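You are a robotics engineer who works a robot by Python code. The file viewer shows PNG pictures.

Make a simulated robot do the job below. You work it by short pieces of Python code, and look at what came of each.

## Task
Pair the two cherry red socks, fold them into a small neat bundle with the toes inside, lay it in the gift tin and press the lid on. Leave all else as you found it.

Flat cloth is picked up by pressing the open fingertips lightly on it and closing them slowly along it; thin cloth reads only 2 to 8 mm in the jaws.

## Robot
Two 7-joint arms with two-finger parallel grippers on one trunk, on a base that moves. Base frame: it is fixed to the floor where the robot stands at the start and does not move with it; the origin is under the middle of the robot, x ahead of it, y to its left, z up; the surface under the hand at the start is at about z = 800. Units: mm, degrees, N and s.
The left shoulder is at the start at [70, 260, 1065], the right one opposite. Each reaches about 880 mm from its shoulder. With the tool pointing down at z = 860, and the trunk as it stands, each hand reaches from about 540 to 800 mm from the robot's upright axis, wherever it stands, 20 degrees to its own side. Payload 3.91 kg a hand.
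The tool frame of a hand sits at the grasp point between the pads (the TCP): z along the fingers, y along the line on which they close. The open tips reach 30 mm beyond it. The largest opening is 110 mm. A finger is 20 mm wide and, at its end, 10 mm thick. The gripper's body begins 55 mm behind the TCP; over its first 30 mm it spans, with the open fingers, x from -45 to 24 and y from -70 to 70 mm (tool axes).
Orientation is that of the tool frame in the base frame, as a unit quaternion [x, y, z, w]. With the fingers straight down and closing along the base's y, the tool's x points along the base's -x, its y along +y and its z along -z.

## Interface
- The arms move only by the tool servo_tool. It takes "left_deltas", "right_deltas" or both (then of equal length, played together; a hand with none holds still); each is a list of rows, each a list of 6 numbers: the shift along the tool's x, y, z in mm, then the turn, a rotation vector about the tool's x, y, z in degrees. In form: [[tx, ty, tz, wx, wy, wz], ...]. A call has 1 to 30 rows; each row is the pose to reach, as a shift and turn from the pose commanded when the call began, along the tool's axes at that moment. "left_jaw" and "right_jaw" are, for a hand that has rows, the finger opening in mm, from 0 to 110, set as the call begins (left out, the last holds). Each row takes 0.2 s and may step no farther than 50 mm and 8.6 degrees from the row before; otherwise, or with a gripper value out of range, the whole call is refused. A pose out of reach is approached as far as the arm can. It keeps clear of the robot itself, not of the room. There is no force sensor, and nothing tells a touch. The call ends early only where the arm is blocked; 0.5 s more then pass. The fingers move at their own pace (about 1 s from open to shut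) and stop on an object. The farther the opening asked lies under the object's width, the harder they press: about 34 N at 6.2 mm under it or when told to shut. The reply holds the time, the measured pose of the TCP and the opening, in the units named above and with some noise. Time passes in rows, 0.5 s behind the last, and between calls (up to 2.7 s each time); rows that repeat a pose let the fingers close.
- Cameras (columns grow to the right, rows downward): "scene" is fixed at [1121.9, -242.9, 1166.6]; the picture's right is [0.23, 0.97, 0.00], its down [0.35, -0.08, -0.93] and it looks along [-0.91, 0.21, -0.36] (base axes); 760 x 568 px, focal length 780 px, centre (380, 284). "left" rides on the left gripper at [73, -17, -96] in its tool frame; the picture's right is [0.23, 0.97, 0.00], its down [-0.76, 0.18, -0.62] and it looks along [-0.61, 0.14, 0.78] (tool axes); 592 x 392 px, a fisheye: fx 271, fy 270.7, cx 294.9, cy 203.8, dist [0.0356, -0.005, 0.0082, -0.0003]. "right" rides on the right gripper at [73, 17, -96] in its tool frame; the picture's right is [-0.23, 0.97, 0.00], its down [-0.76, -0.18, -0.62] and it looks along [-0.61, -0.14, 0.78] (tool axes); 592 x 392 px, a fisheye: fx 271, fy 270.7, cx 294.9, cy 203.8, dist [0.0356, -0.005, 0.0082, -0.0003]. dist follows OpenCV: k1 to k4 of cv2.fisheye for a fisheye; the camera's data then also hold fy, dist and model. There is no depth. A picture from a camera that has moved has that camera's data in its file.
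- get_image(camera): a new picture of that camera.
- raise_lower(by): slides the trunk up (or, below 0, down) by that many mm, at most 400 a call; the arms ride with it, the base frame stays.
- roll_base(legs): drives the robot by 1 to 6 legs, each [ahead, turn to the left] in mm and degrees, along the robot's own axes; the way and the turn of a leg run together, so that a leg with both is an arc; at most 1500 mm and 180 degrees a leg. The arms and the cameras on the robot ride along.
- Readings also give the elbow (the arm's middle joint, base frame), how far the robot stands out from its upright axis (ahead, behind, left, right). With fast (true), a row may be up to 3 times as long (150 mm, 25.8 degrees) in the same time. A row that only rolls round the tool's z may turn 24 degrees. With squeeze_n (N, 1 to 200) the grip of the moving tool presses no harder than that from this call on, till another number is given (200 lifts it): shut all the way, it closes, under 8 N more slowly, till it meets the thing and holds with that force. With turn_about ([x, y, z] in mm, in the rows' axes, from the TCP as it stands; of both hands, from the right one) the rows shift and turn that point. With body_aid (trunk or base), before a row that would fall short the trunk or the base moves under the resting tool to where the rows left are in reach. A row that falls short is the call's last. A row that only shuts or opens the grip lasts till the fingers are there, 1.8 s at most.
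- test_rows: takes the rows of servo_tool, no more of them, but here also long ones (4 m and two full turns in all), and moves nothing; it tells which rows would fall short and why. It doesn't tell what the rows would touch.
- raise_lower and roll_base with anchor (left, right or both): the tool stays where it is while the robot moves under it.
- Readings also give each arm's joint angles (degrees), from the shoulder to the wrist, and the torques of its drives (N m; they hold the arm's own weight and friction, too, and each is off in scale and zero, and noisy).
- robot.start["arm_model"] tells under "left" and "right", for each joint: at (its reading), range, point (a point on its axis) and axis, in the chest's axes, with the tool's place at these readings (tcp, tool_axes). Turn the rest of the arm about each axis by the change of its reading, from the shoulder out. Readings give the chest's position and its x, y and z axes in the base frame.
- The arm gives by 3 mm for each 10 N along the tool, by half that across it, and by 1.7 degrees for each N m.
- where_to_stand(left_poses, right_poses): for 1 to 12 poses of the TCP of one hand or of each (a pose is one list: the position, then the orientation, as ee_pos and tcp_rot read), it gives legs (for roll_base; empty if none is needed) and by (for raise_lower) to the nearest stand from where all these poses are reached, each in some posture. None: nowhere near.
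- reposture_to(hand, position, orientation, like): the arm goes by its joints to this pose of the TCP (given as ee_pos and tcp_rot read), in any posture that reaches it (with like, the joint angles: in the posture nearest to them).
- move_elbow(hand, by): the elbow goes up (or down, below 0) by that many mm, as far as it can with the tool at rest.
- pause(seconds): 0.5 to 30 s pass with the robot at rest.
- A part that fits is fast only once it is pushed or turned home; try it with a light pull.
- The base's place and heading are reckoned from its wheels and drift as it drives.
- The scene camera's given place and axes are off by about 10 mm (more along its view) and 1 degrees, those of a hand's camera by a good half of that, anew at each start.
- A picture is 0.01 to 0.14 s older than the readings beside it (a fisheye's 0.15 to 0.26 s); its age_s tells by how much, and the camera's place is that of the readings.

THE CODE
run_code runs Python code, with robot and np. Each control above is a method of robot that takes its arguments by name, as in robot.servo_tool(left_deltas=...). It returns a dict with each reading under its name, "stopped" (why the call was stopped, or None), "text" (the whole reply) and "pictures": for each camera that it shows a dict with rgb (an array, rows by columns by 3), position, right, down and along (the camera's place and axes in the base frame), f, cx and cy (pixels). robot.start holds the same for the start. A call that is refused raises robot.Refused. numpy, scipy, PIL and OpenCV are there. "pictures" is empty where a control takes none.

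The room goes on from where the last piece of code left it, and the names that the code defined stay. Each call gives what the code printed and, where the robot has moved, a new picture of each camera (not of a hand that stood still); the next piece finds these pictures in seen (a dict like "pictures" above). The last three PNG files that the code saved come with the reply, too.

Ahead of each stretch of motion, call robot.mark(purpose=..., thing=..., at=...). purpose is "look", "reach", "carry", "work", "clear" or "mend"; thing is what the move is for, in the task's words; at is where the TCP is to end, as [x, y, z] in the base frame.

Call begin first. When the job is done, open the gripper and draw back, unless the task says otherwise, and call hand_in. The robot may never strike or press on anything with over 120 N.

Request:
begin()

```text
The code runs in /workdir/runs/start0.
clock: 0.0
left_ee_pos: [627.7, 80.7, 1060.8]
left_tcp_rot: [0.0, 1.0, 0.0, -0.001]
left_width: 110.0
left_joint angles: [127.5, -14.3, -146.7, 43.2, -75.6, 71.4, 136.8]
left_joint torques: [22.81, 4.52, 1.56, -5.53, 0.04, 0.03, 0.02]
left_elbow: [371.9, 146.6, 1267.2]
right_ee_pos: [382.5, -340.9, 962.5]
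right_tcp_rot: [-0.001, 1.0, 0.0, 0.001]
right_width: 110.0
right_joint angles: [133.8, 53.6, -111.1, 133.9, -83.6, 28.5, 167.2]
right_joint torques: [13.19, -7.01, 6.55, -3.01, 0.01, 0.0, -0.02]
right_elbow: [257.8, -550.0, 1230.6]
trunk travel left (down, up): [-575.0, 365.0]
robot x, y, heading: [1.3, 4.9, -0.1]
stands out: [682.0, 284.0, 329.0, 622.0]
chest position: [0.5, 0.6, 1064.2]
chest axes: [[1.0, 0.0, -0.0002], [0.0, 1.0, 0.0002], [0.0002, -0.0002, 1.0]]
at 0 s; pictures: scene, right, left
```

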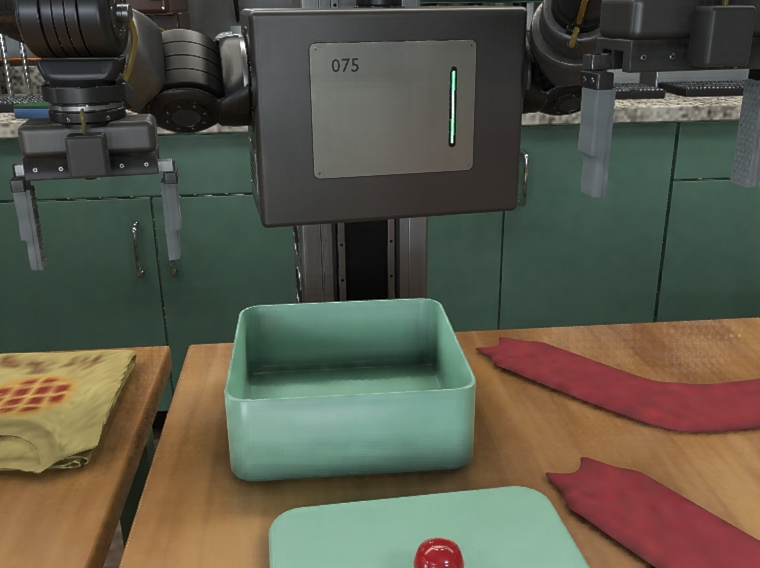

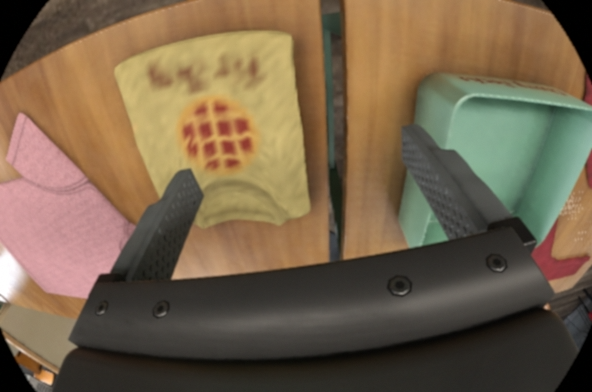

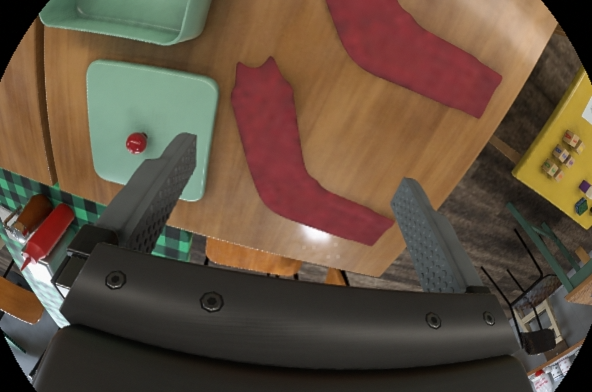

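```python
import cv2, numpy as np
from PIL import Image
from scipy.spatial.transform import Rotation as R
print(robot.start.keys())
P=robot.start['pictures']
for k,v in P.items():
    print(k,{a:b for a,b in v.items() if a!='rgb'})
    Image.fromarray(v['rgb']).resize((v['rgb'].shape[1]*2,v['rgb'].shape[0]*2),Image.LANCZOS).save(f'{k}0.png')
print(robot.start['arm_model'])
print(robot.start['text'])
```

```text
dict_keys(['stopped', 'text', 'clock', 'left_ee_pos', 'left_tcp_rot', 'left_width', 'left_joint angles', 'left_joint torques', 'left_elbow', 'right_ee_pos', 'right_tcp_rot', 'right_width', 'right_joint angles', 'right_joint torques', 'right_elbow', 'trunk travel left (down, up)', 'robot x, y, heading', 'stands out', 'chest position', 'chest axes', 'pictures', 'arm_model'])
scene {'position': array([1121.9, -242.9, 1166.6]), 'right': array([0.2275, 0.9738, 0.    ]), 'down': array([ 0.3472, -0.0811, -0.9343]), 'along': array([-0.9098,  0.2125, -0.3565]), 'f': 780.3, 'cx': 380.0, 'cy': 284.0, 'age_s': 0.043}
right {'position': array([ 309.8, -323.1, 1058.4]), 'right': array([ 0.2277,  0.9737, -0.0012]), 'down': array([ 0.7629, -0.1775,  0.6218]), 'along': array([ 0.6052, -0.1425, -0.7832]), 'f': 271.0, 'cx': 294.9, 'cy': 203.8, 'fy': 270.7, 'dist': array([ 0.0356, -0.005 ,  0.0082, -0.0003]), 'model': 'fisheye', 'age_s': 0.239}
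left {'position': array([ 556.1,   63.9, 1156.1]), 'right': array([-2.276e-01,  9.737e-01,  7.000e-04]), 'down': array([0.762 , 0.1777, 0.6227]), 'along': array([ 0.6062,  0.1423, -0.7824]), 'f': 271.0, 'cx': 294.9, 'cy': 203.8, 'fy': 270.7, 'dist': array([ 0.0356, -0.005 ,  0.0082, -0.0003]), 'model': 'fisheye', 'age_s': 0.247}
{'left': {'at': [127.51, -14.35, -146.67, 43.18, -75.6, 71.36, 136.82], 'range': [[-66.0, 170.0], [-23.0, 147.0], [-147.0, 147.0], [2.0, 144.0], [-84.0, 84.0], [-115.0, 115.0], [-172.0, 172.0]], 'point': [[69.8, 188.0, 0.0], [69.8, 260.4, 0.0], [157.0, 232.2, 67.0], [373.0, 150.1, 200.2], [573.9, 30.4, 211.1], [627.5, 80.7, 186.3], [627.5, 80.7, 131.3]], 'axis': [[0.0, -1.0, 0.0002], [-0.6091, 0.0002, 0.7931], [-0.7684, 0.2477, -0.5901], [0.4989, 0.8094, -0.3098], [-0.2335, -0.2188, -0.9474], [-0.6843, 0.7292, 0.0003], [0.0005, 0.0001, 1.0]], 'slides': [False, False, False, False, False, False, False], 'tcp': [627.4, 80.7, -3.7], 'tool_axes': [[-1.0, 0.0, 0.0005], [0.0, 1.0, -0.0001], [-0.0005, -0.0001, -1.0]]}, 'right': {'at': [133.81, 53.56, -111.05, 133.93, -83.65, 28.5, 167.21], 'range': [[-66.0, 170.0], [-23.0, 147.0], [-147.0, 147.0], [2.0, 144.0], [-84.0, 84.0], [-115.0, 115.0], [-172.0, 172.0]], 'point': [[69.8, -187.6, 0.1], [69.8, -259.9, 0.1], [118.5, -351.3, 46.8], [256.5, -547.2, 163.9], [346.2, -331.0, 156.0], [382.2, -339.3, 87.9], [382.2, -339.3, 32.9]], 'axis': [[0.0, -1.0, 0.0002], [0.6924, -0.0001, -0.7215], [0.4285, -0.8044, 0.4114], [-0.4377, 0.2135, 0.8734], [0.857, -0.1948, 0.4771], [0.2219, 0.9751, -0.0005], [-0.0002, -0.0005, -1.0]], 'slides': [False, False, False, False, False, False, False], 'tcp': [382.2, -339.4, -102.1], 'tool_axes': [[-1.0, 0.0005, 0.0002], [0.0005, 1.0, -0.0005], [-0.0002, -0.0005, -1.0]]}}
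clock: 0.0
left_ee_pos: [627.7, 80.7, 1060.8]
left_tcp_rot: [0.0, 1.0, 0.0, -0.001]
left_width: 110.0
left_joint angles: [127.5, -14.3, -146.7, 43.2, -75.6, 71.4, 136.8]
left_joint torques: [22.81, 4.52, 1.56, -5.53, 0.04, 0.03, 0.02]
left_elbow: [371.9, 146.6, 1267.2]
right_ee_pos: [382.5, -340.9, 962.5]
right_tcp_rot: [-0.001, 1.0, 0.0, 0.001]
right_width: 110.0
right_joint angles: [133.8, 53.6, -111.1, 133.9, -83.6, 28.5, 167.2]
right_joint torques: [13.19, -7.01, 6.55, -3.01, 0.01, 0.0, -0.02]
right_elbow: [257.8, -550.0, 1230.6]
trunk travel left (down, up): [-575.0, 365.0]
robot x, y, heading: [1.3, 4.9, -0.1]
stands out: [682.0, 284.0, 329.0, 622.0]
chest position: [0.5, 0.6, 1064.2]
chest axes: [[1.0, 0.0, -0.0002], [0.0, 1.0, 0.0002], [0.0002, -0.0002, 1.0]]
at 0 s; pictures: scene0.png, right0.png, left0.png
```

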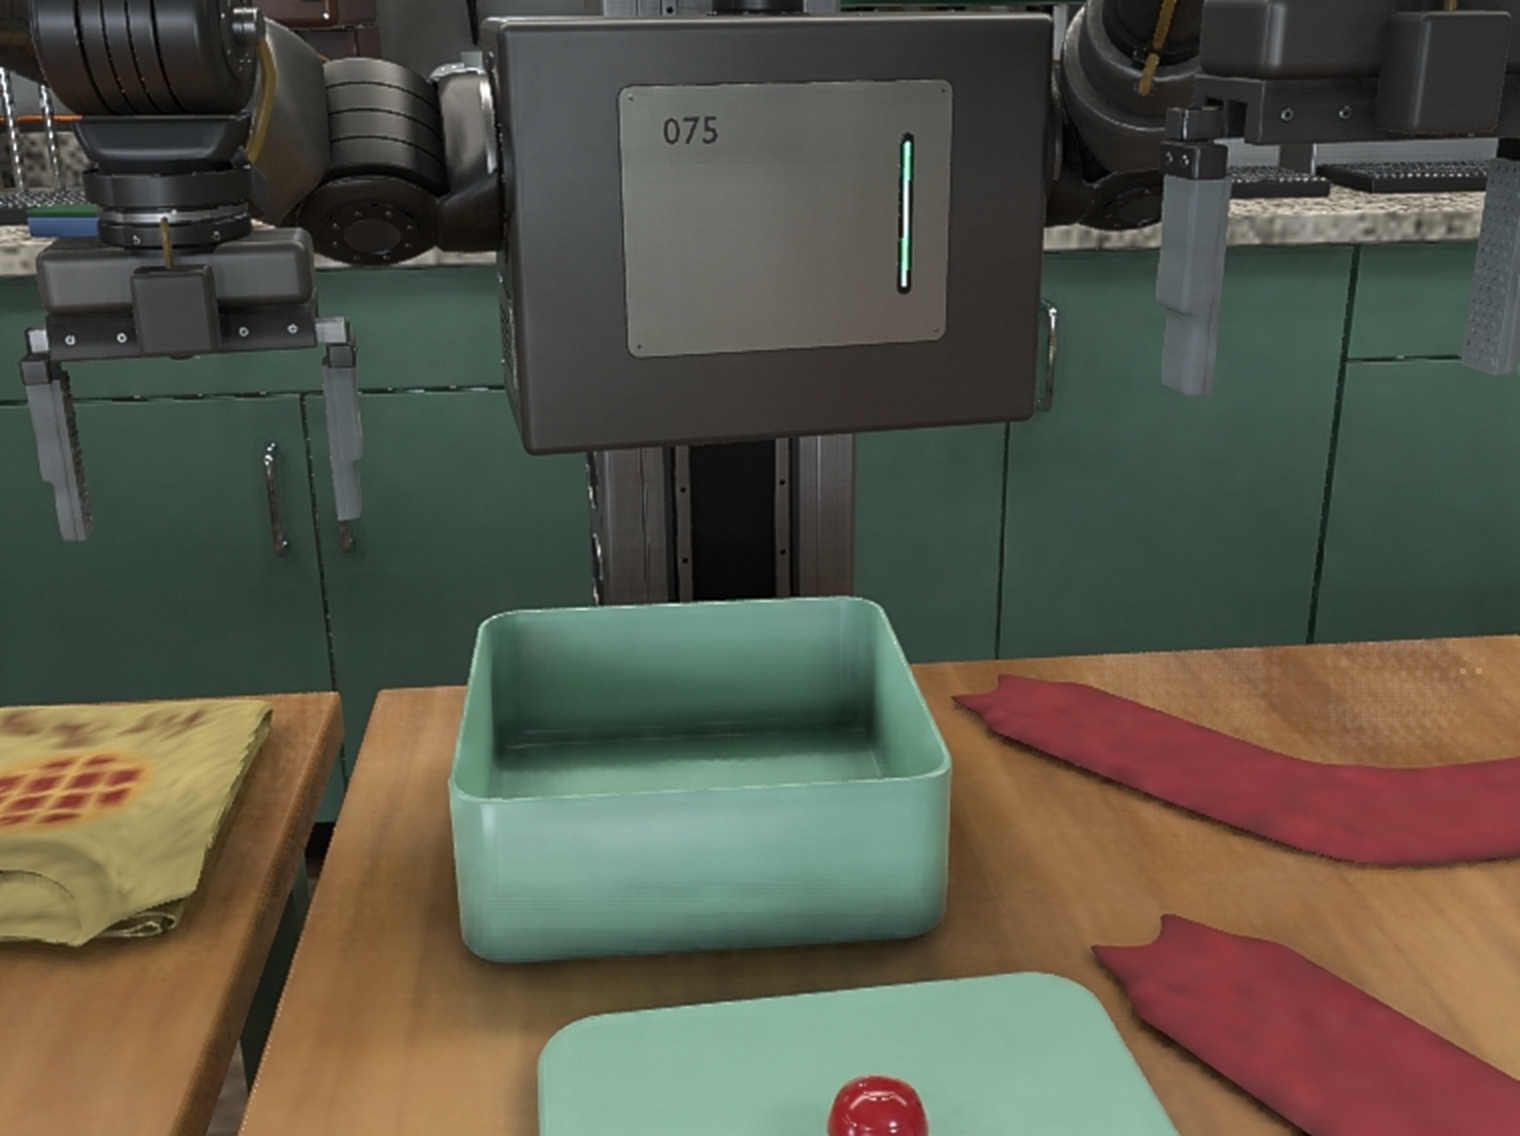

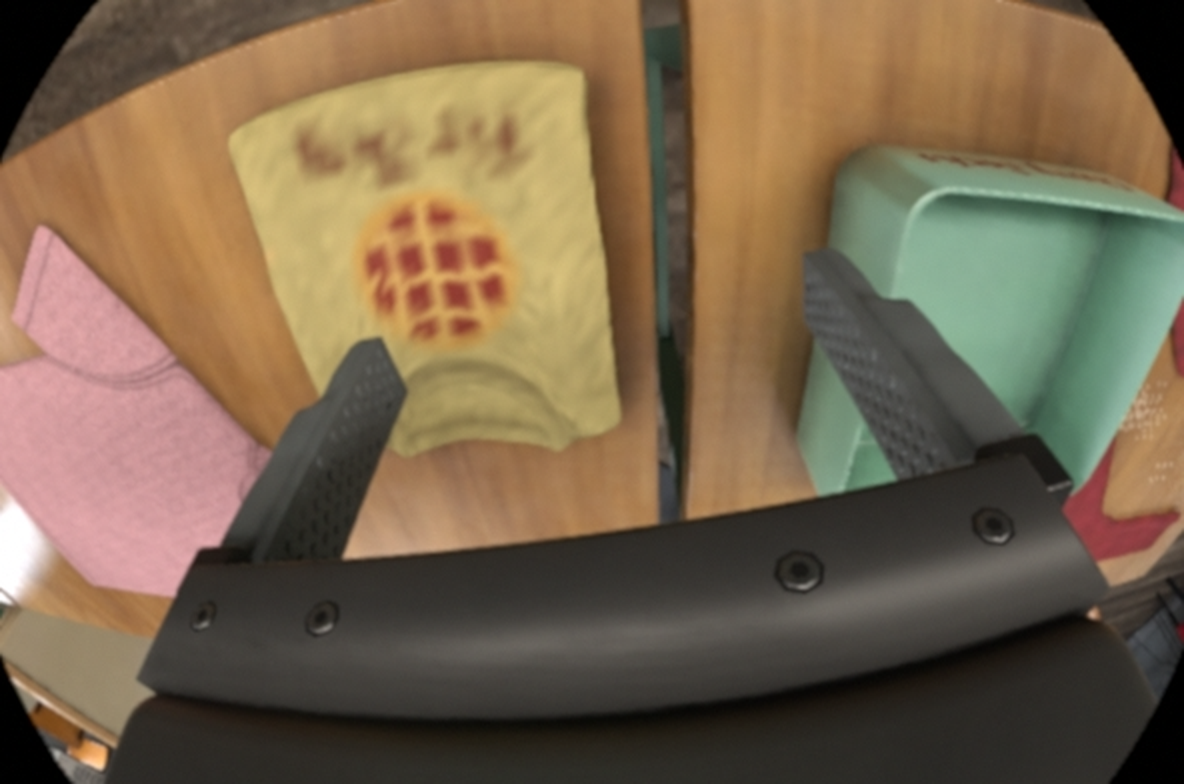

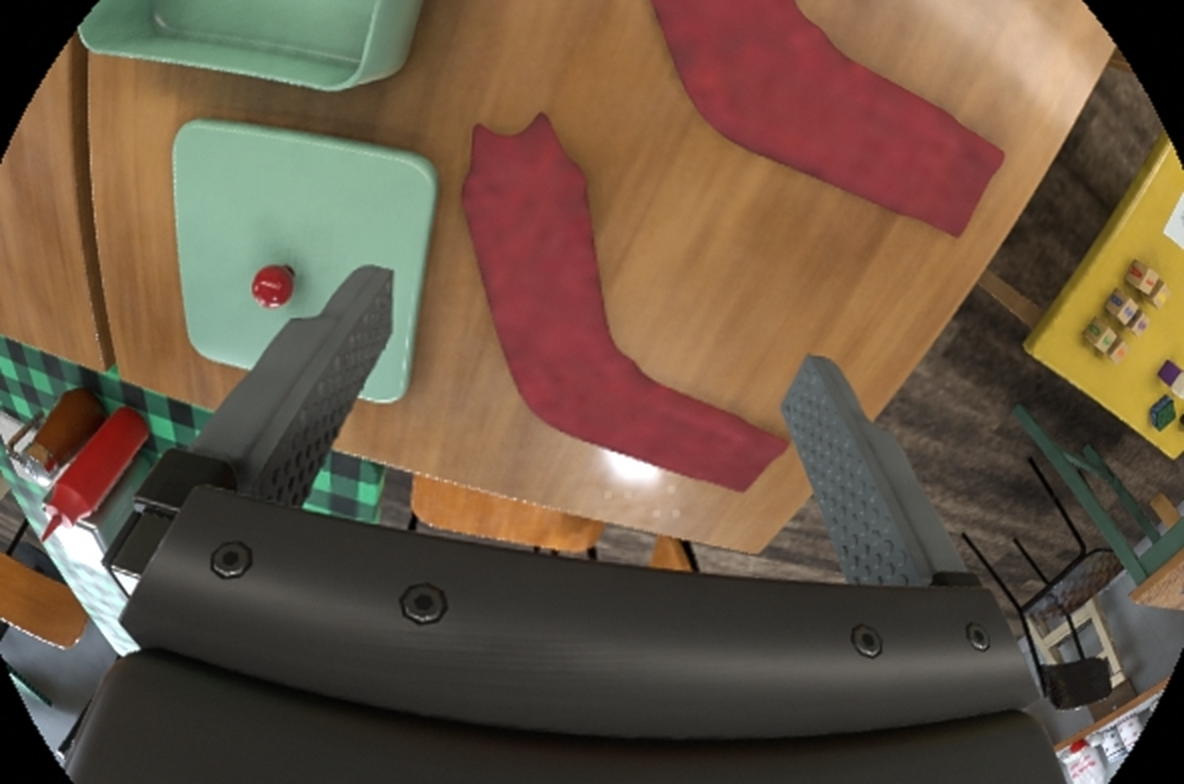

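```python
def proj(c,pts):
    pts=np.asarray(pts,float); d=pts-np.array(c['position'])
    x=d@c['right']; y=d@c['down']; z=d@c['along']
    if c.get('model')=='fisheye':
        r=np.hypot(x,y); th=np.arctan2(r,z); k=c['dist']
        td=th*(1+k[0]*th**2+k[1]*th**4+k[2]*th**6+k[3]*th**8)
        s=td/np.maximum(r,1e-9)
        return np.stack([c['cx']+c['f']*x*s,c['cy']+c['fy']*y*s],-1)
    z=np.where(z>1,z,1e-6)
    return np.stack([c['cx']+c['f']*x/z,c['cy']+c['f']*y/z],-1)
def ray(c,u,v):
    if c.get('model')=='fisheye':
        a=(u-c['cx'])/c['f']; b=(v-c['cy'])/c['fy']; td=np.hypot(a,b); k=c['dist']; th=td
        for _ in range(20):
            th=td/(1+k[0]*th**2+k[1]*th**4+k[2]*th**6+k[3]*th**8)
        s=np.sin(th)/max(td,1e-9); d=np.array([a*s,b*s,np.cos(th)])
    else:
        d=np.array([(u-c['cx'])/c['f'],(v-c['cy'])/c['f'],1.])
    d=d[0]*np.array(c['right'])+d[1]*np.array(c['down'])+d[2]*np.array(c['along'])
    return d/np.linalg.norm(d)
def onz(c,u,v,z=800):
    d=ray(c,u,v); p=np.array(c['position']); return p+d*(z-p[2])/d[2]
def tri(obs):
    A=np.zeros((3,3)); b=np.zeros(3)
    for c,u,v in obs:
        d=ray(c,u,v); M=np.eye(3)-np.outer(d,d); A+=M; b+=M@c['position']
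    p=np.linalg.solve(A,b)
    return p,[float(np.linalg.norm(np.cross(p-c['position'],ray(c,u,v)))) for c,u,v in obs]
def ortho(c,z=800,xr=(300,900),yr=(-350,450),s=1.5,grid=50,fn=None):
    # picture: up = +x, left = +y (the robot's view)
    xs=np.arange(xr[1],xr[0],-1/s); ys=np.arange(yr[1],yr[0],-1/s)
    X,Y=np.meshgrid(xs,ys,indexing='ij')
    uv=proj(c,np.stack([X,Y,np.full_like(X,z)],-1)).astype(np.float32)
    im=cv2.remap(c['rgb'],uv[...,0],uv[...,1],cv2.INTER_CUBIC)
    raw=im.copy()
    if grid:
        ov=im.copy()
        for x in range(int(np.ceil(xr[0]/grid)*grid),xr[1]+1,grid):
            r=int(round((xr[1]-x)*s)); cv2.line(ov,(0,r),(im.shape[1],r),(255,255,255),1)
        for y in range(int(np.ceil(yr[0]/grid)*grid),yr[1]+1,grid):
            r=int(round((yr[1]-y)*s)); cv2.line(ov,(r,0),(r,im.shape[0]),(255,255,255),1)
        im=cv2.addWeighted(im,.65,ov,.35,0)
        for x in range(int(np.ceil(xr[0]/grid)*grid),xr[1]+1,grid):
            r=int(round((xr[1]-x)*s)); cv2.putText(im,str(x),(2,r-2),0,.45,(255,255,0),1)
        for y in range(int(np.ceil(yr[0]/grid)*grid),yr[1]+1,grid):
            r=int(round((yr[1]-y)*s)); cv2.putText(im,str(y),(r+2,12),0,.45,(255,255,0),1)
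    if fn: Image.fromarray(im).save(fn)
    return im if grid else raw
for k in P: ortho(P[k],fn=f'o_{k}.png')
```

```text
at 0 s; pictures: o_scene.png, o_right.png, o_left.png
```

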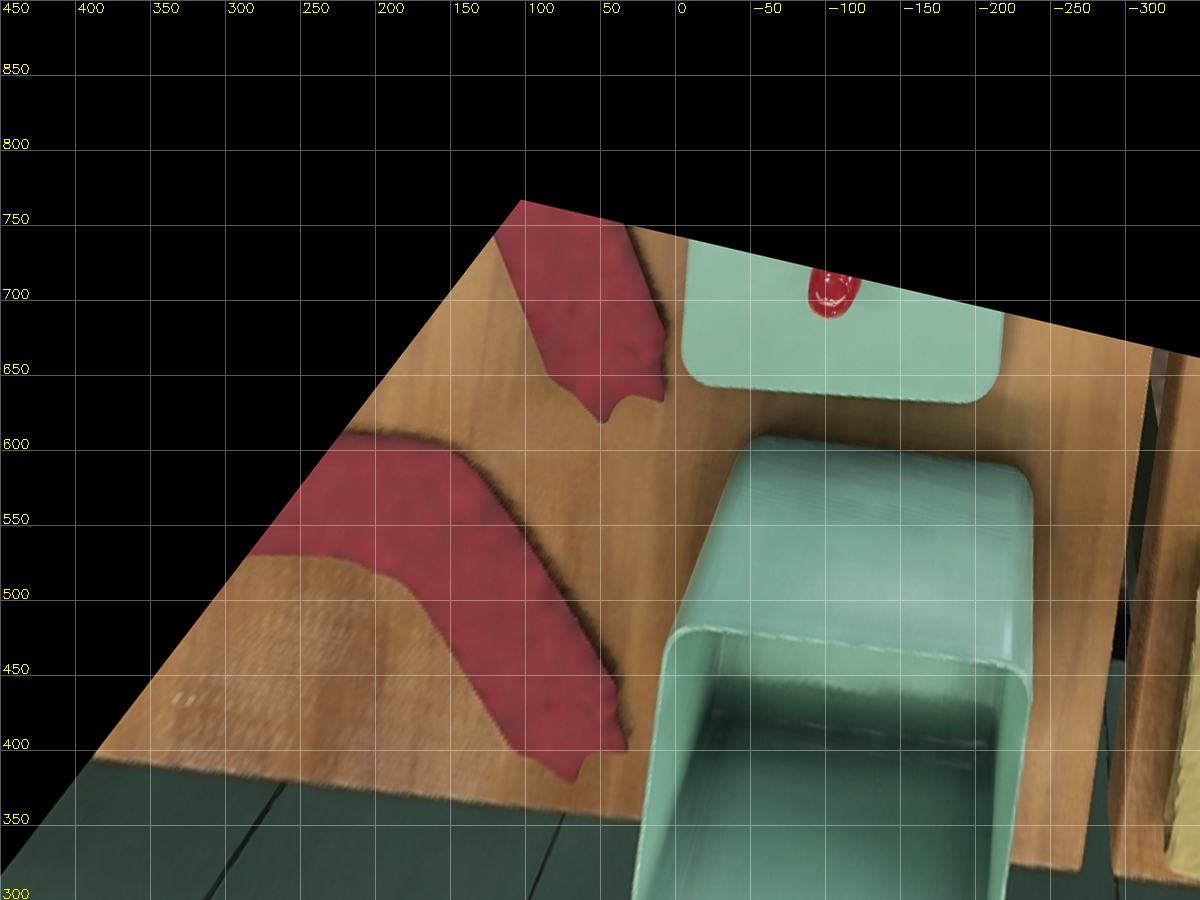

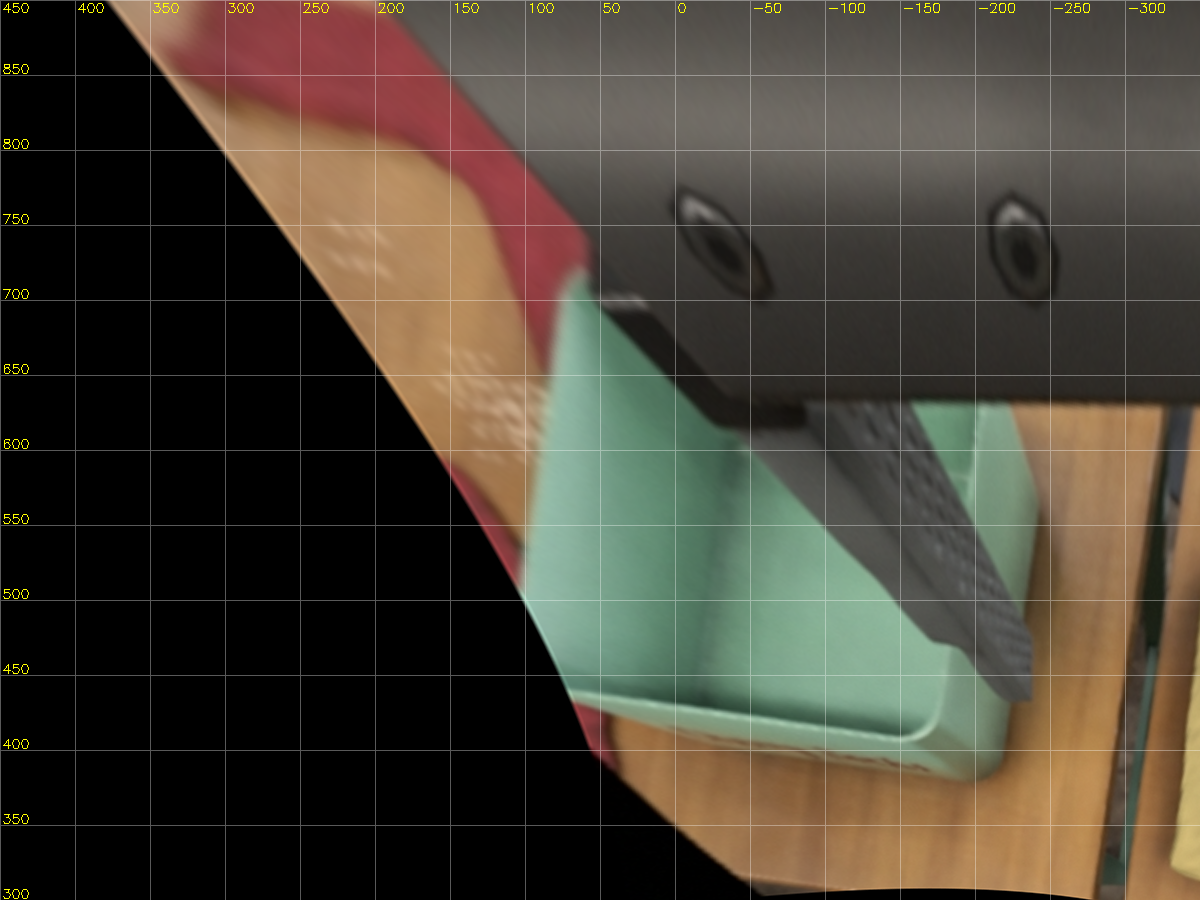

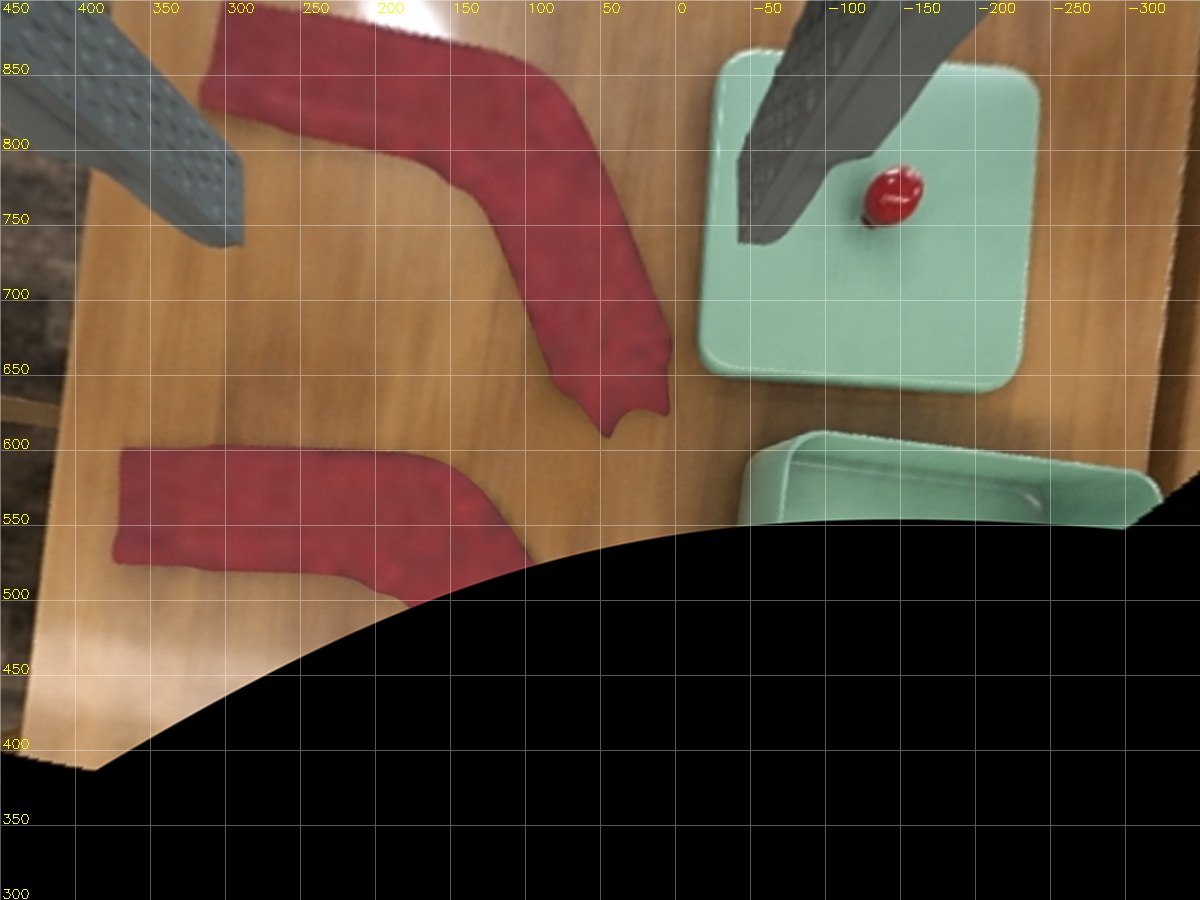

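```python
AM=robot.start['arm_model']
from scipy.optimize import least_squares
def fk(h,q,allp=False):
    m=AM[h]; Rm=np.eye(3); t=np.zeros(3); pts=[]
    for i in range(7):
        a=np.array(m['axis'][i]); a=a/np.linalg.norm(a); p=np.array(m['point'][i])
        pts.append(Rm@p+t)
        Ri=R.from_rotvec(a*np.radians(q[i]-m['at'][i])).as_matrix()
        t=Rm@(p-Ri@p)+t; Rm=Rm@Ri
    pos=Rm@np.array(m['tcp'])+t; rot=Rm@np.array(m['tool_axes']).T
    return (pos,rot,pts) if allp else (pos,rot)
def ik(h,pos,rot,q0=None,chest=(0,0,1064.2),head=0,n=1,seed=0):
    Rc=R.from_euler('z',head,degrees=True).as_matrix()
    p=Rc.T@(np.array(pos,float)-chest); r=Rc.T@rot
    lo,hi=np.array(AM[h]['range']).T; lo=lo+2; hi=hi-2
    rng=np.random.default_rng(seed); best=None
    for k in range(n):
        s=np.clip(np.array(q0 if q0 is not None else AM[h]['at']),lo+.1,hi-.1) if k==0 else rng.uniform(lo,hi)
        def f(q):
            a,b=fk(h,q); return np.r_[a-p,R.from_matrix(b@r.T).as_rotvec()*300,(q-s)*0.003]
        o=least_squares(f,s,bounds=(lo,hi),max_nfev=40)
        e=np.linalg.norm(o.fun[:6])
        if best is None or e<best[0]: best=(e,o.x)
        if e<1: break
    return best
DOWN=np.diag([-1.,1,-1])
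def ori(yaw=0,tilt=0,tdir=0):
    # fingers down, turned by yaw about z; then tips leaned by tilt toward the azimuth tdir
    ax=np.array([np.sin(np.radians(tdir)),-np.cos(np.radians(tdir)),0])
    return R.from_rotvec(ax*np.radians(tilt)).as_matrix()@R.from_euler('z',yaw,degrees=True).as_matrix()@DOWN
print(ori(0,30,0)[:,2])
import time; t=time.time()
for cz in (1064,1200,1300,1400):
    print('chest',cz)
    for x in (850,800,750,700,650,600,550,500,450,400,350):
        print(x,' '.join('%4d'%ik('left',(x,y,830),ori(0),chest=(0,0,cz),n=1)[0] for y in (400,300,200,100,0,-100,-200)))
print(time.time()-t)
```

```text
[ 0.5        0.        -0.8660254]
chest 1064
850  114  105  105  115  135  164  210
800   77   67   68   78   98  130  181
750   41   30   31   41   62   98  154
700    5    0    0    5   28   72  129
650    0    0    0    0    0   47  106
600    0    0    0    0    0   24   85
550    0    0    0    0    0    2   68
500    0    0    0   18   24    9   55
450    0    0   26   52   59   44   61
400    0   11   56   85   93   78   83
350    0   28   84  118  128  112  111
chest 1200
850  121  113  114  126  147  177  222
800   83   74   76   88  110  142  193
750   45   36   38   50   73  110  165
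700    9    0    0   14   38   82  139
650    0    0    0    0    5   57  115
600    0    0    0    0    0   32   92
550    0    0    0    0    0    9   73
500    0    0    0    0    0    0   59
450    0    0    0   24   30   16   50
400    0    0   26   53   62   48   54
350    0    6   50   80   92   79   72
chest 1300
850  141  133  135  147  168  199  242
800  102   94   96  109  131  164  212
750   64   56   58   72   95  131  184
700   27   18   21   35   60  101  156
650    0    0    0    0   26   74  118
600    0    0    0    0    0   49   98
550    0    0    0    0    0   11   81
500    0    0    0    0    0    0   66
450    0    0    0    0    0    0   55
400    0    0    0   11   17    2   47
350    0    0    9   35   43   30   45
chest 1400
850  173  165  167  179  201  231  272
800  135  127  129  142  164  195  240
750   97   89   92  105  128  162  211
700   60   52   55   69   94  131  183
650   24   16   19   34   61  103  141
600    0    0    0    1   29   77  116
550    0    0    0    0    0   29   94
500    0    0    0    0    0    6   74
450    0    0    0    0    0    0   58
400    0    0    0    0    0    0   43
350    0    0    0    0    0    0   31
50.704936265945435
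at 0 s; pictures: none, as the robot has not moved
```

```python
def quat(M): return R.from_matrix(M).as_quat().round(5).tolist()
def pose(p,M): return list(map(float,p))+quat(M)
r=robot.where_to_stand(left_poses=[pose((858,280,830),ori(0))],right_poses=[pose((660,45,830),ori(0))]); print(r['text'])
r=robot.where_to_stand(left_poses=[pose((858,280,830),ori(0))]); print(r['text'])
r=robot.where_to_stand(left_poses=[pose((565,345,830),ori(0))],right_poses=[pose((420,70,830),ori(0))]); print(r['text'])
for yaw in (0,180):
  for tl in (30,35,40,45,50):
    M=ori(yaw,tl,0); tip=np.array([850,275,803.]); p=tip-30*M[:,2]
    e,q=ik('left',p,M,n=2); print(yaw,tl,round(e,1),q.round())
im=ortho(P['left'],xr=(480,1000),yr=(-300,450),s=1.6,fn='a.png')
```

```text
legs: [[0.0, 18.4], [237.2, 0.0], [0.0, -33.4]]
by: 100.0
legs: [[0.0, 18.4], [237.2, 0.0], [0.0, -33.4]]
by: 0.0
legs: [[0.0, -90.0], [75.0, 0.0], [0.0, 90.0]]
by: 0.0
0 30 0.0 [  94.    4. -143.   21.  -37.   32.  137.]
0 35 0.0 [  98.   10. -139.   39.  -33.   17.  141.]
0 40 0.0 [ 100.   13. -140.   49.  -28.    7.  144.]
0 45 0.0 [ 101.   15. -141.   55.  -24.   -1.  146.]
0 50 0.0 [ 101.   17. -143.   60.  -20.   -9.  147.]
180 30 0.0 [  94.    4. -144.   23.  -36.   32.  -41.]
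180 35 0.0 [ 100.    9. -145.   41.  -29.   18.  -34.]
180 40 0.0 [ 101.   12. -145.   50.  -25.    8.  -32.]
180 45 0.0 [ 102.   14. -145.   56.  -22.   -0.  -31.]
180 50 0.0 [ 102.   16. -145.   61.  -19.   -9.  -31.]
at 0 s; pictures: scene, a.png
```

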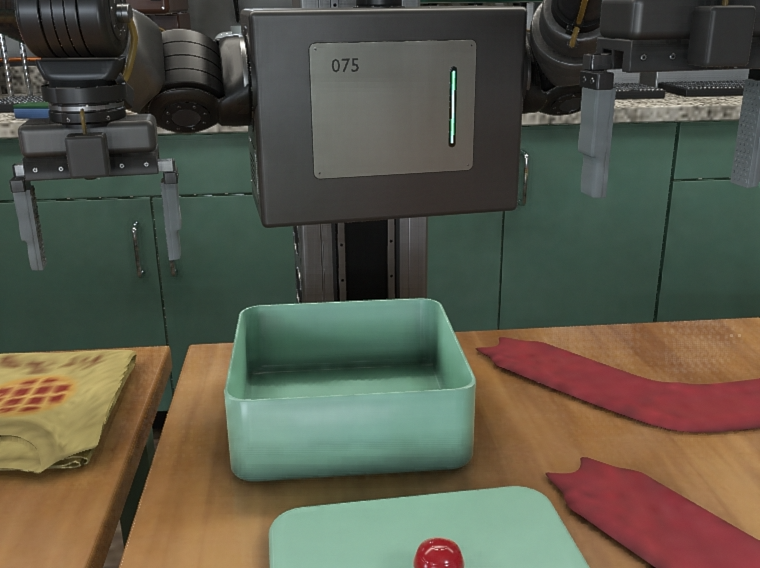

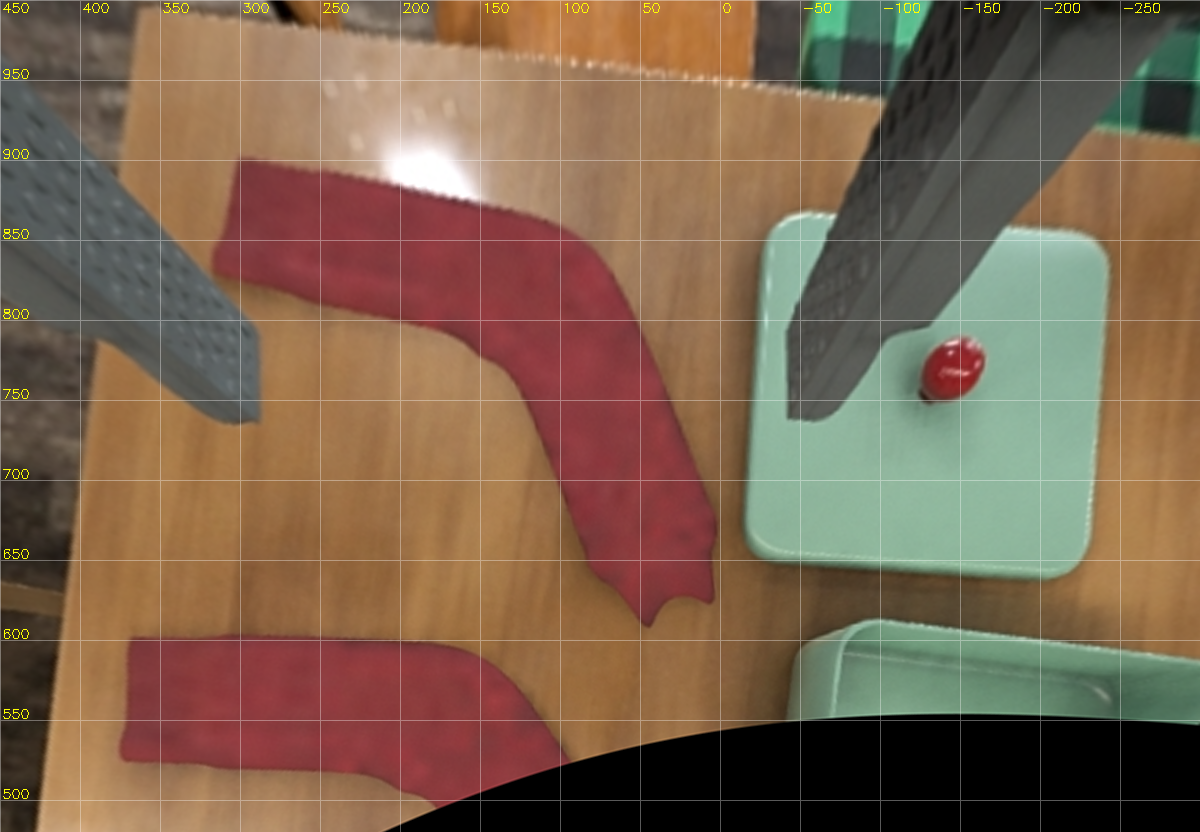

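```python
def snap(cam,n=4):
    ims=[]
    for i in range(n):
        c=robot.get_image(camera=cam)['pictures'][cam]; ims.append(c['rgb'].astype(float))
    c=dict(c); c['rgb']=np.clip(np.mean(ims,0)+.5,0,255).astype(np.uint8); return c
def crop(c,box,s,fn):
    im=Image.fromarray(c['rgb']).crop(box); im.resize((im.width*s,im.height*s),Image.BICUBIC).save(fn)
S0=snap('scene',6); L0=snap('left',6); R0=snap('right',6)
print(L0['position'],L0['along'],P['left']['position'])
crop(S0,(460,320,760,568),4,'a.png'); crop(L0,(210,0,520,260),4,'b.png')
```

```text
[ 556.1   63.9 1156.1] [ 0.6062  0.1423 -0.7824] [ 556.1   63.9 1156.1]
at 0 s; pictures: a.png, b.png
```

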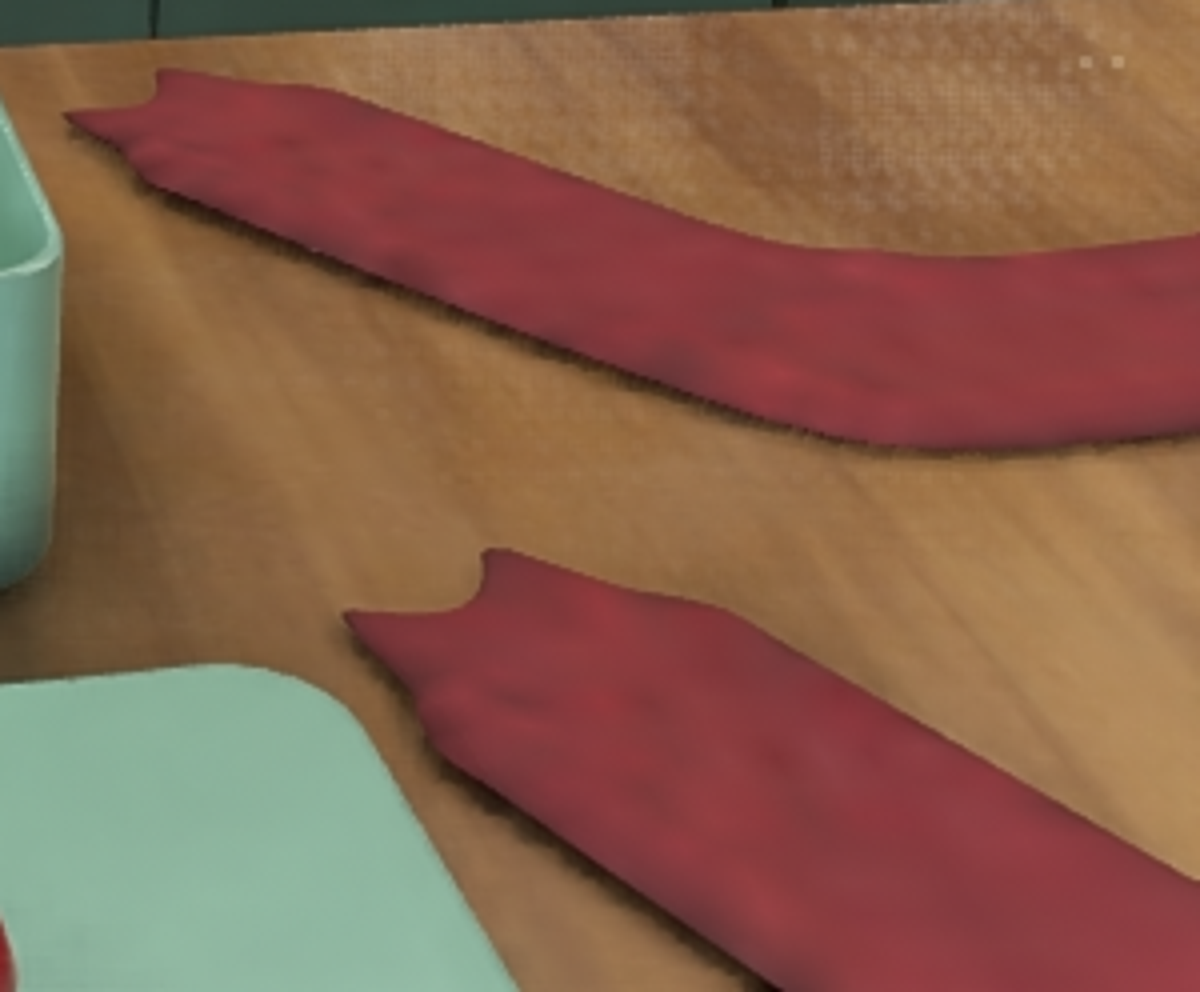

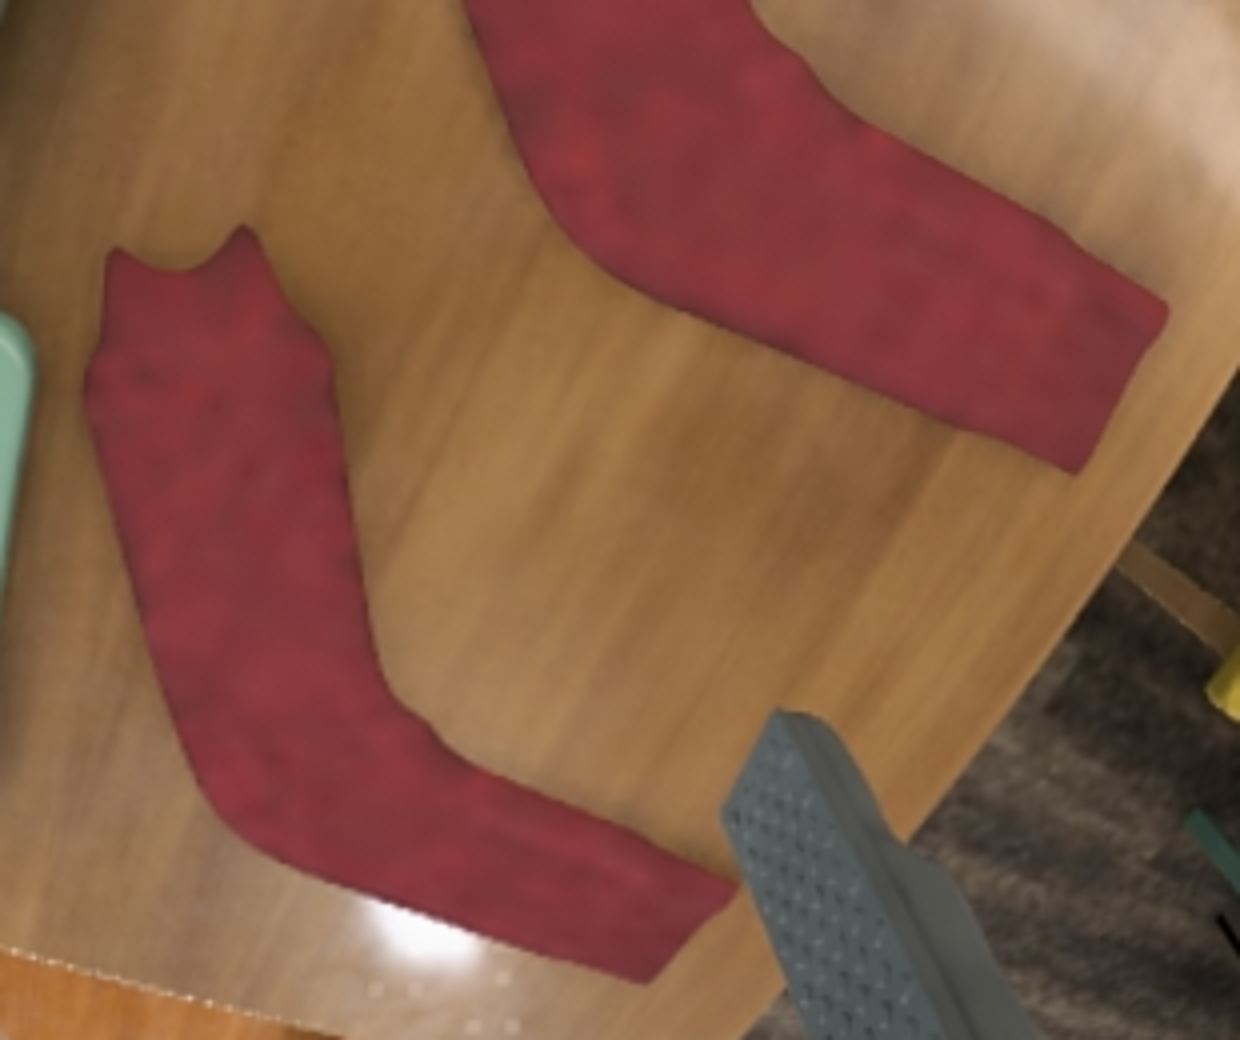

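```python
r=robot.get_image(camera='left'); print(r['text'], r.keys())
# tin rim height: straight rim lines seen by two cameras
for z in (870,875,880,885):
    print(z)
    print(' scene far(+x) rim',onz(S0,260,399,z).round(),onz(S0,440,388.5,z).round(),' left',onz(L0,60,27.5,z).round(),onz(L0,150,43,z).round())
    print(' scene near rim',onz(S0,262,305,z).round(),onz(S0,420,298.5,z).round(),' right',onz(R0,480,95,z).round(),onz(R0,570,104,z).round())
    print(' scene +y rim',onz(S0,445,312,z).round(),onz(S0,469,368,z).round(),' -y rim',onz(S0,238,320,z).round(),onz(S0,227,380,z).round(), 'right',onz(R0,453,115,z).round(),onz(R0,447,145,z).round())
print('knob',tri([(S0,439,561),(L0,136,143)]))
for cz in (1064,1200,1300):
  for yaw in (-67,113,23):
    for tl in (0,12):
        M=ori(yaw,tl,113); e,q=ik('right',np.array([660,45,803.])-30*M[:,2],M,chest=(0,0,cz),n=3)
        M=ori(yaw+11,tl,124); e2,q2=ik('right',np.array([422,74,806.])-30*M[:,2],M,q0=q,chest=(0,0,cz),n=3)
        print(cz,yaw,tl,round(e,1),q.round(),round(e2,1),q2.round())
```

```text
taken dict_keys(['stopped', 'text', 'taken', 'pictures'])
870
 scene far(+x) rim [ 586. -212.  870.] [601. -73. 870.]  left [ 584. -211.  870.] [601. -83. 870.]
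 scene near rim [ 395. -194.  870.] [414. -36. 870.]  right [ 382. -191.  870.] [397. -75. 870.]
 scene +y rim [454. -22. 870.] [573. -39. 870.]  -y rim [ 428. -219.  870.] [ 548. -236.  870.] right [ 396. -216.  870.] [ 423. -219.  870.]
875
 scene far(+x) rim [ 595. -213.  875.] [610. -75. 875.]  left [ 583. -206.  875.] [600. -80. 875.]
 scene near rim [ 408. -195.  875.] [426. -39. 875.]  right [ 380. -194.  875.] [394. -82. 875.]
 scene +y rim [465. -26. 875.] [582. -42. 875.]  -y rim [ 439. -220.  875.] [ 558. -236.  875.] right [ 394. -218.  875.] [ 420. -222.  875.]
880
 scene far(+x) rim [ 604. -213.  880.] [619. -78. 880.]  left [ 583. -201.  880.] [599. -77. 880.]
 scene near rim [ 420. -196.  880.] [438. -43. 880.]  right [ 378. -198.  880.] [392. -88. 880.]
 scene +y rim [476. -29. 880.] [591. -45. 880.]  -y rim [ 451. -220.  880.] [ 568. -236.  880.] right [ 392. -221.  880.] [ 417. -225.  880.]
885
 scene far(+x) rim [ 613. -214.  885.] [627. -81. 885.]  left [ 582. -197.  885.] [599. -75. 885.]
 scene near rim [ 432. -196.  885.] [450. -46. 885.]  right [ 376. -201.  885.] [390. -95. 885.]
 scene +y rim [488. -33. 885.] [600. -49. 885.]  -y rim [ 463. -221.  885.] [ 577. -236.  885.] right [ 390. -224.  885.] [ 414. -228.  885.]
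knob (array([ 749.16663941, -121.22554809,  835.09573402]), [2.966839259119397, 2.966839259119285])
1064 -67 0 7.8 [ 83. -21.  -3.   6. -56. -89. 144.] 166.2 [  93.  -21. -145.   25.   82.  113.   -8.]
1064 -67 12 0.0 [ 83. -18.   8.   4. -51. -88. 135.] 144.1 [  87.  -21. -145.   16.   82.  110.  -14.]
1064 113 0 21.2 [ 106.  -21. -145.   44.  -46.   51.   57.] 0.0 [ 113.  -13. -111.   97.  -61.   19.   77.]
1064 113 12 2.2 [ 100.  -21. -145.   29.  -46.   63.   50.] 0.0 [ 102.   -3. -100.   98.  -67.   15.   69.]
1064 23 0 21.2 [ 106.  -21. -145.   44.  -46.   51.  147.] 0.0 [ 108.  -11. -104.   96.  -71.   15.  164.]
1064 23 12 2.2 [ 100.  -21. -145.   29.  -46.   63.  140.] 0.0 [101.  -3. -99.  98. -68.  15. 159.]
1200 -67 0 8.2 [ 66. -21. -13.  18. -33. -83. 124.] 44.2 [  20.  -18.  -40.   91.   -0. -113.   99.]
1200 -67 12 0.0 [ 68. -21.   1.  12. -19. -81. 105.] 112.7 [ 58. -21. -28.  22. -82. -62. 167.]
1200 113 0 31.2 [  90.  -21. -145.   37.  -45.   40.   53.] 0.0 [  93.  -14. -115.   89.  -64.    3.   69.]
1200 113 12 15.4 [  84.  -21. -145.   22.  -43.   53.   48.] 0.0 [  82.   -3. -100.   88.  -70.   -1.   57.]
1200 23 0 31.2 [  90.  -21. -145.   37.  -45.   40.  143.] 0.0 [  89.  -13. -110.   87.  -70.   -0.  157.]
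1200 23 12 15.4 [  84.  -21. -145.   22.  -43.   53.  138.] 0.0 [  84.   -4. -104.   89.  -66.    1.  149.]
1300 -67 0 28.1 [ 58. -21. -18.  16. -15. -72. 108.] 0.0 [  16.  -19.  -33.   82.  -21. -107.  113.]
1300 -67 12 25.3 [ 60. -21.   0.  10.  -4. -70.  89.] 40.8 [ 28. -21. -12.  56. -82. -90. 160.]
1300 113 0 50.2 [  78.  -21. -145.   28.  -43.   33.   49.] 0.0 [  80.  -16. -121.   76.  -60.   -3.   60.]
1300 113 12 39.3 [  74.  -20. -145.   18.  -38.   45.   47.] 0.0 [  79.   -8. -120.   79.  -51.    1.   54.]
1300 23 0 50.2 [  78.  -21. -145.   28.  -43.   33.  139.] 0.0 [  79.  -16. -121.   76.  -61.   -3.  150.]
1300 23 12 39.3 [  74.  -20. -145.   18.  -38.   45.  137.] 0.0 [  74.   -6. -111.   77.  -59.   -3.  139.]
at 0 s; pictures: none, as the robot has not moved
```

```python
from scipy.interpolate import CubicSpline, PchipInterpolator
from scipy.spatial.transform import Slerp
def meas(r,h): return np.array(r[h+'_ee_pos'],float),R.from_quat(r[h+'_tcp_rot']).as_matrix()
LAST=robot.start
CMD={h:meas(LAST,h) for h in ('left','right')}
def tipT(p,M):  # fingertip centre -> TCP pose
    return (np.array(p,float)-30*M[:,2],M)
def tip(T): return T[0]+30*T[1][:,2]
def path(T0,ways,n,ease=True,knots=None):
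    Ts=[T0]+list(ways)
    ps=np.array([t[0] for t in Ts]); rs=R.from_matrix([t[1] for t in Ts])
    if knots is None:
        d=[max(np.linalg.norm(ps[i+1]-ps[i]),5.5*np.degrees((rs[i+1]*rs[i].inv()).magnitude()),1e-3) for i in range(len(Ts)-1)]
        k=np.r_[0,np.cumsum(d)]; k/=k[-1]
    else: k=np.r_[0,knots]
    u=np.arange(1,n+1)/n
    if ease:
        a=0.25; v=1/(1-a)
        u=np.where(u<a,v*u*u/(2*a),np.where(u>1-a,1-v*(1-u)**2/(2*a),v*(u-a/2)))
    u=np.clip(u,0,1)
    pp=PchipInterpolator(k,ps)(u); rr=Slerp(k,rs)(u).as_matrix()
    return list(zip(pp,rr))
def rows(h,Ts):
    p0,M0=CMD[h]
    return [np.r_[M0.T@(p-p0),np.degrees(R.from_matrix(M0.T@M).as_rotvec())].round(3).tolist() for p,M in Ts]
def steps(h,Ts):
    Ts=[CMD[h]]+Ts
    return (round(max(np.linalg.norm(a[0]-b[0]) for a,b in zip(Ts,Ts[1:])),1),round(max(np.degrees(R.from_matrix(a[1].T@b[1]).magnitude()) for a,b in zip(Ts,Ts[1:])),1))
def report(r,hs=('left','right')):
    print('t',r['clock'],'stopped',r['stopped'])
    for h in hs:
        p,M=meas(r,h)
        print(h,'tcp',p,'tip',tip((p,M)).round(1),'meas-cmd',(p-CMD[h][0]).round(1),np.degrees(R.from_matrix(M@CMD[h][1].T).as_rotvec()).round(2),'w',r[h+'_width'],'q',np.round(r[h+'_joint angles']).astype(int).tolist(),'tq',r[h+'_joint torques'])
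def play(left=None,right=None,test=False,**kw):
    global LAST
    a={}; 
    for h,Ts in (('left',left),('right',right)):
        if Ts is not None: a[h+'_deltas']=rows(h,Ts)
    if test:
        for h,Ts in (('left',left),('right',right)):
            if Ts is not None: print(h,'steps',steps(h,Ts))
        r=robot.test_rows(**a); print(r['text']); return r
    r=robot.servo_tool(**a,**kw); LAST=r
    hs=[]
    for h,Ts in (('left',left),('right',right)):
        if Ts is not None: CMD[h]=Ts[-1]; hs.append(h)
    report(r,hs)
    if r['stopped']: print(r['text'])
    return r
def up(T,dz,dx=0,dy=0): return (T[0]+np.array([dx,dy,dz]),T[1])
ML=ori(-11,32,-11); MR=ori(112,17,112)
GL=tipT((861,264,805),ML); GR=tipT((665,48,803),MR)
HL=up(GL,70,-15); HR=up(GR,70)
n=22
pl=path(CMD['left'],[HL],n)
pr=path(CMD['right'],[(np.array([575,-90,945.]),ori(75,11,112)),HR],n)
play(pl,pr,test=True)
play(pl[::2]+[GL],pr[::2]+[GR],test=True)
```

```text
left steps (np.float64(19.3), np.float64(2.1))
right steps (np.float64(30.0), np.float64(6.9))
every row is in reach
left steps (np.float64(72.7), np.float64(4.1))
right steps (np.float64(71.0), np.float64(13.7))
every row is in reach
at 0 s; pictures: scene
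```

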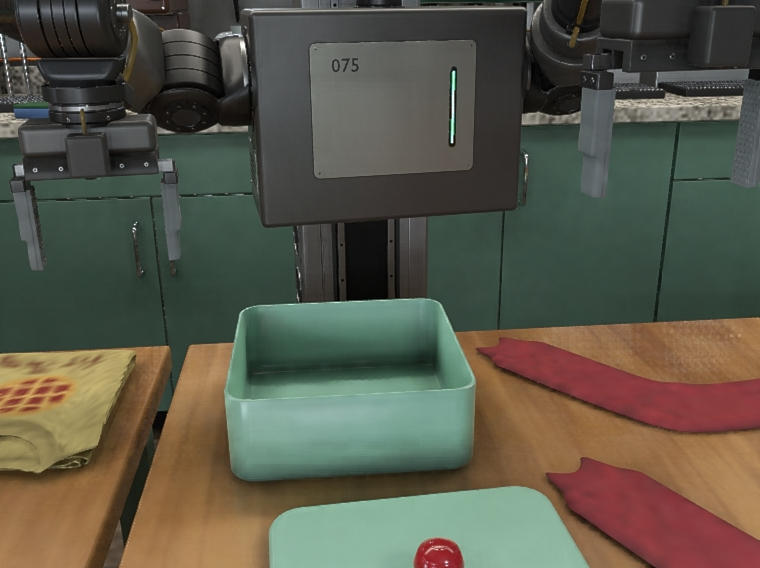

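```python
PL=tipT((566,312,809),ori(0,20,0)); PR=tipT((434,82,806),ori(123,0,123))
play(pl[::3]+[GL,up(GL,110),up(PL,110,40),PL],pr[::3]+[GR,up(GR,110),up(PR,110,40),PR],test=True)
robot.mark(purpose='reach',thing='far cherry red sock (cuff with the left hand, toe with the right)',at=GL[0].round().tolist())
r=play(pl,pr,left_jaw=54,right_jaw=54)
L1=snap('left'); R1=snap('right'); S1=snap('scene'); r1=r
ortho(L1,xr=(720,980),yr=(80,420),s=3,fn='a.png'); ortho(R1,xr=(350,900),yr=(-100,420),s=2,fn='b.png')
```

```text
left steps (np.float64(253.8), np.float64(16.3))
right steps (np.float64(198.8), np.float64(20.6))
right hand would fall short: row 10 (row 10: joint 3 at its end (1 is at the shoulder); short by 12.0 mm and 0.0 degrees; another posture of the arm reaches the last pose; with body_aid the robot looks for a place from which the rows are in reach)
t 4.9 stopped None
left tcp [830.7 266.1 899.7] tip [846.2 263.1 874.2] meas-cmd [ 0.3 -0.9 -0.7] [0.04 0.3  0.14] w 54.4 q [102, 9, -131, 30, -44, 29, 120] tq [28.57, -0.13, 3.99, -3.85, 0.91, -0.31, 0.07]
right tcp [670.1  41.8 901.4] tip [666.7  50.  872.7] meas-cmd [ 1.8  1.9 -0.3] [ 0.09  0.29 -0.12] w 54.1 q [105, -19, -147, 29, -36, 73, 60] tq [25.22, 3.59, 2.22, -5.93, 0.26, 0.05, -0.07]
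at 5 s; pictures: scene, right, left, a.png, b.png
```

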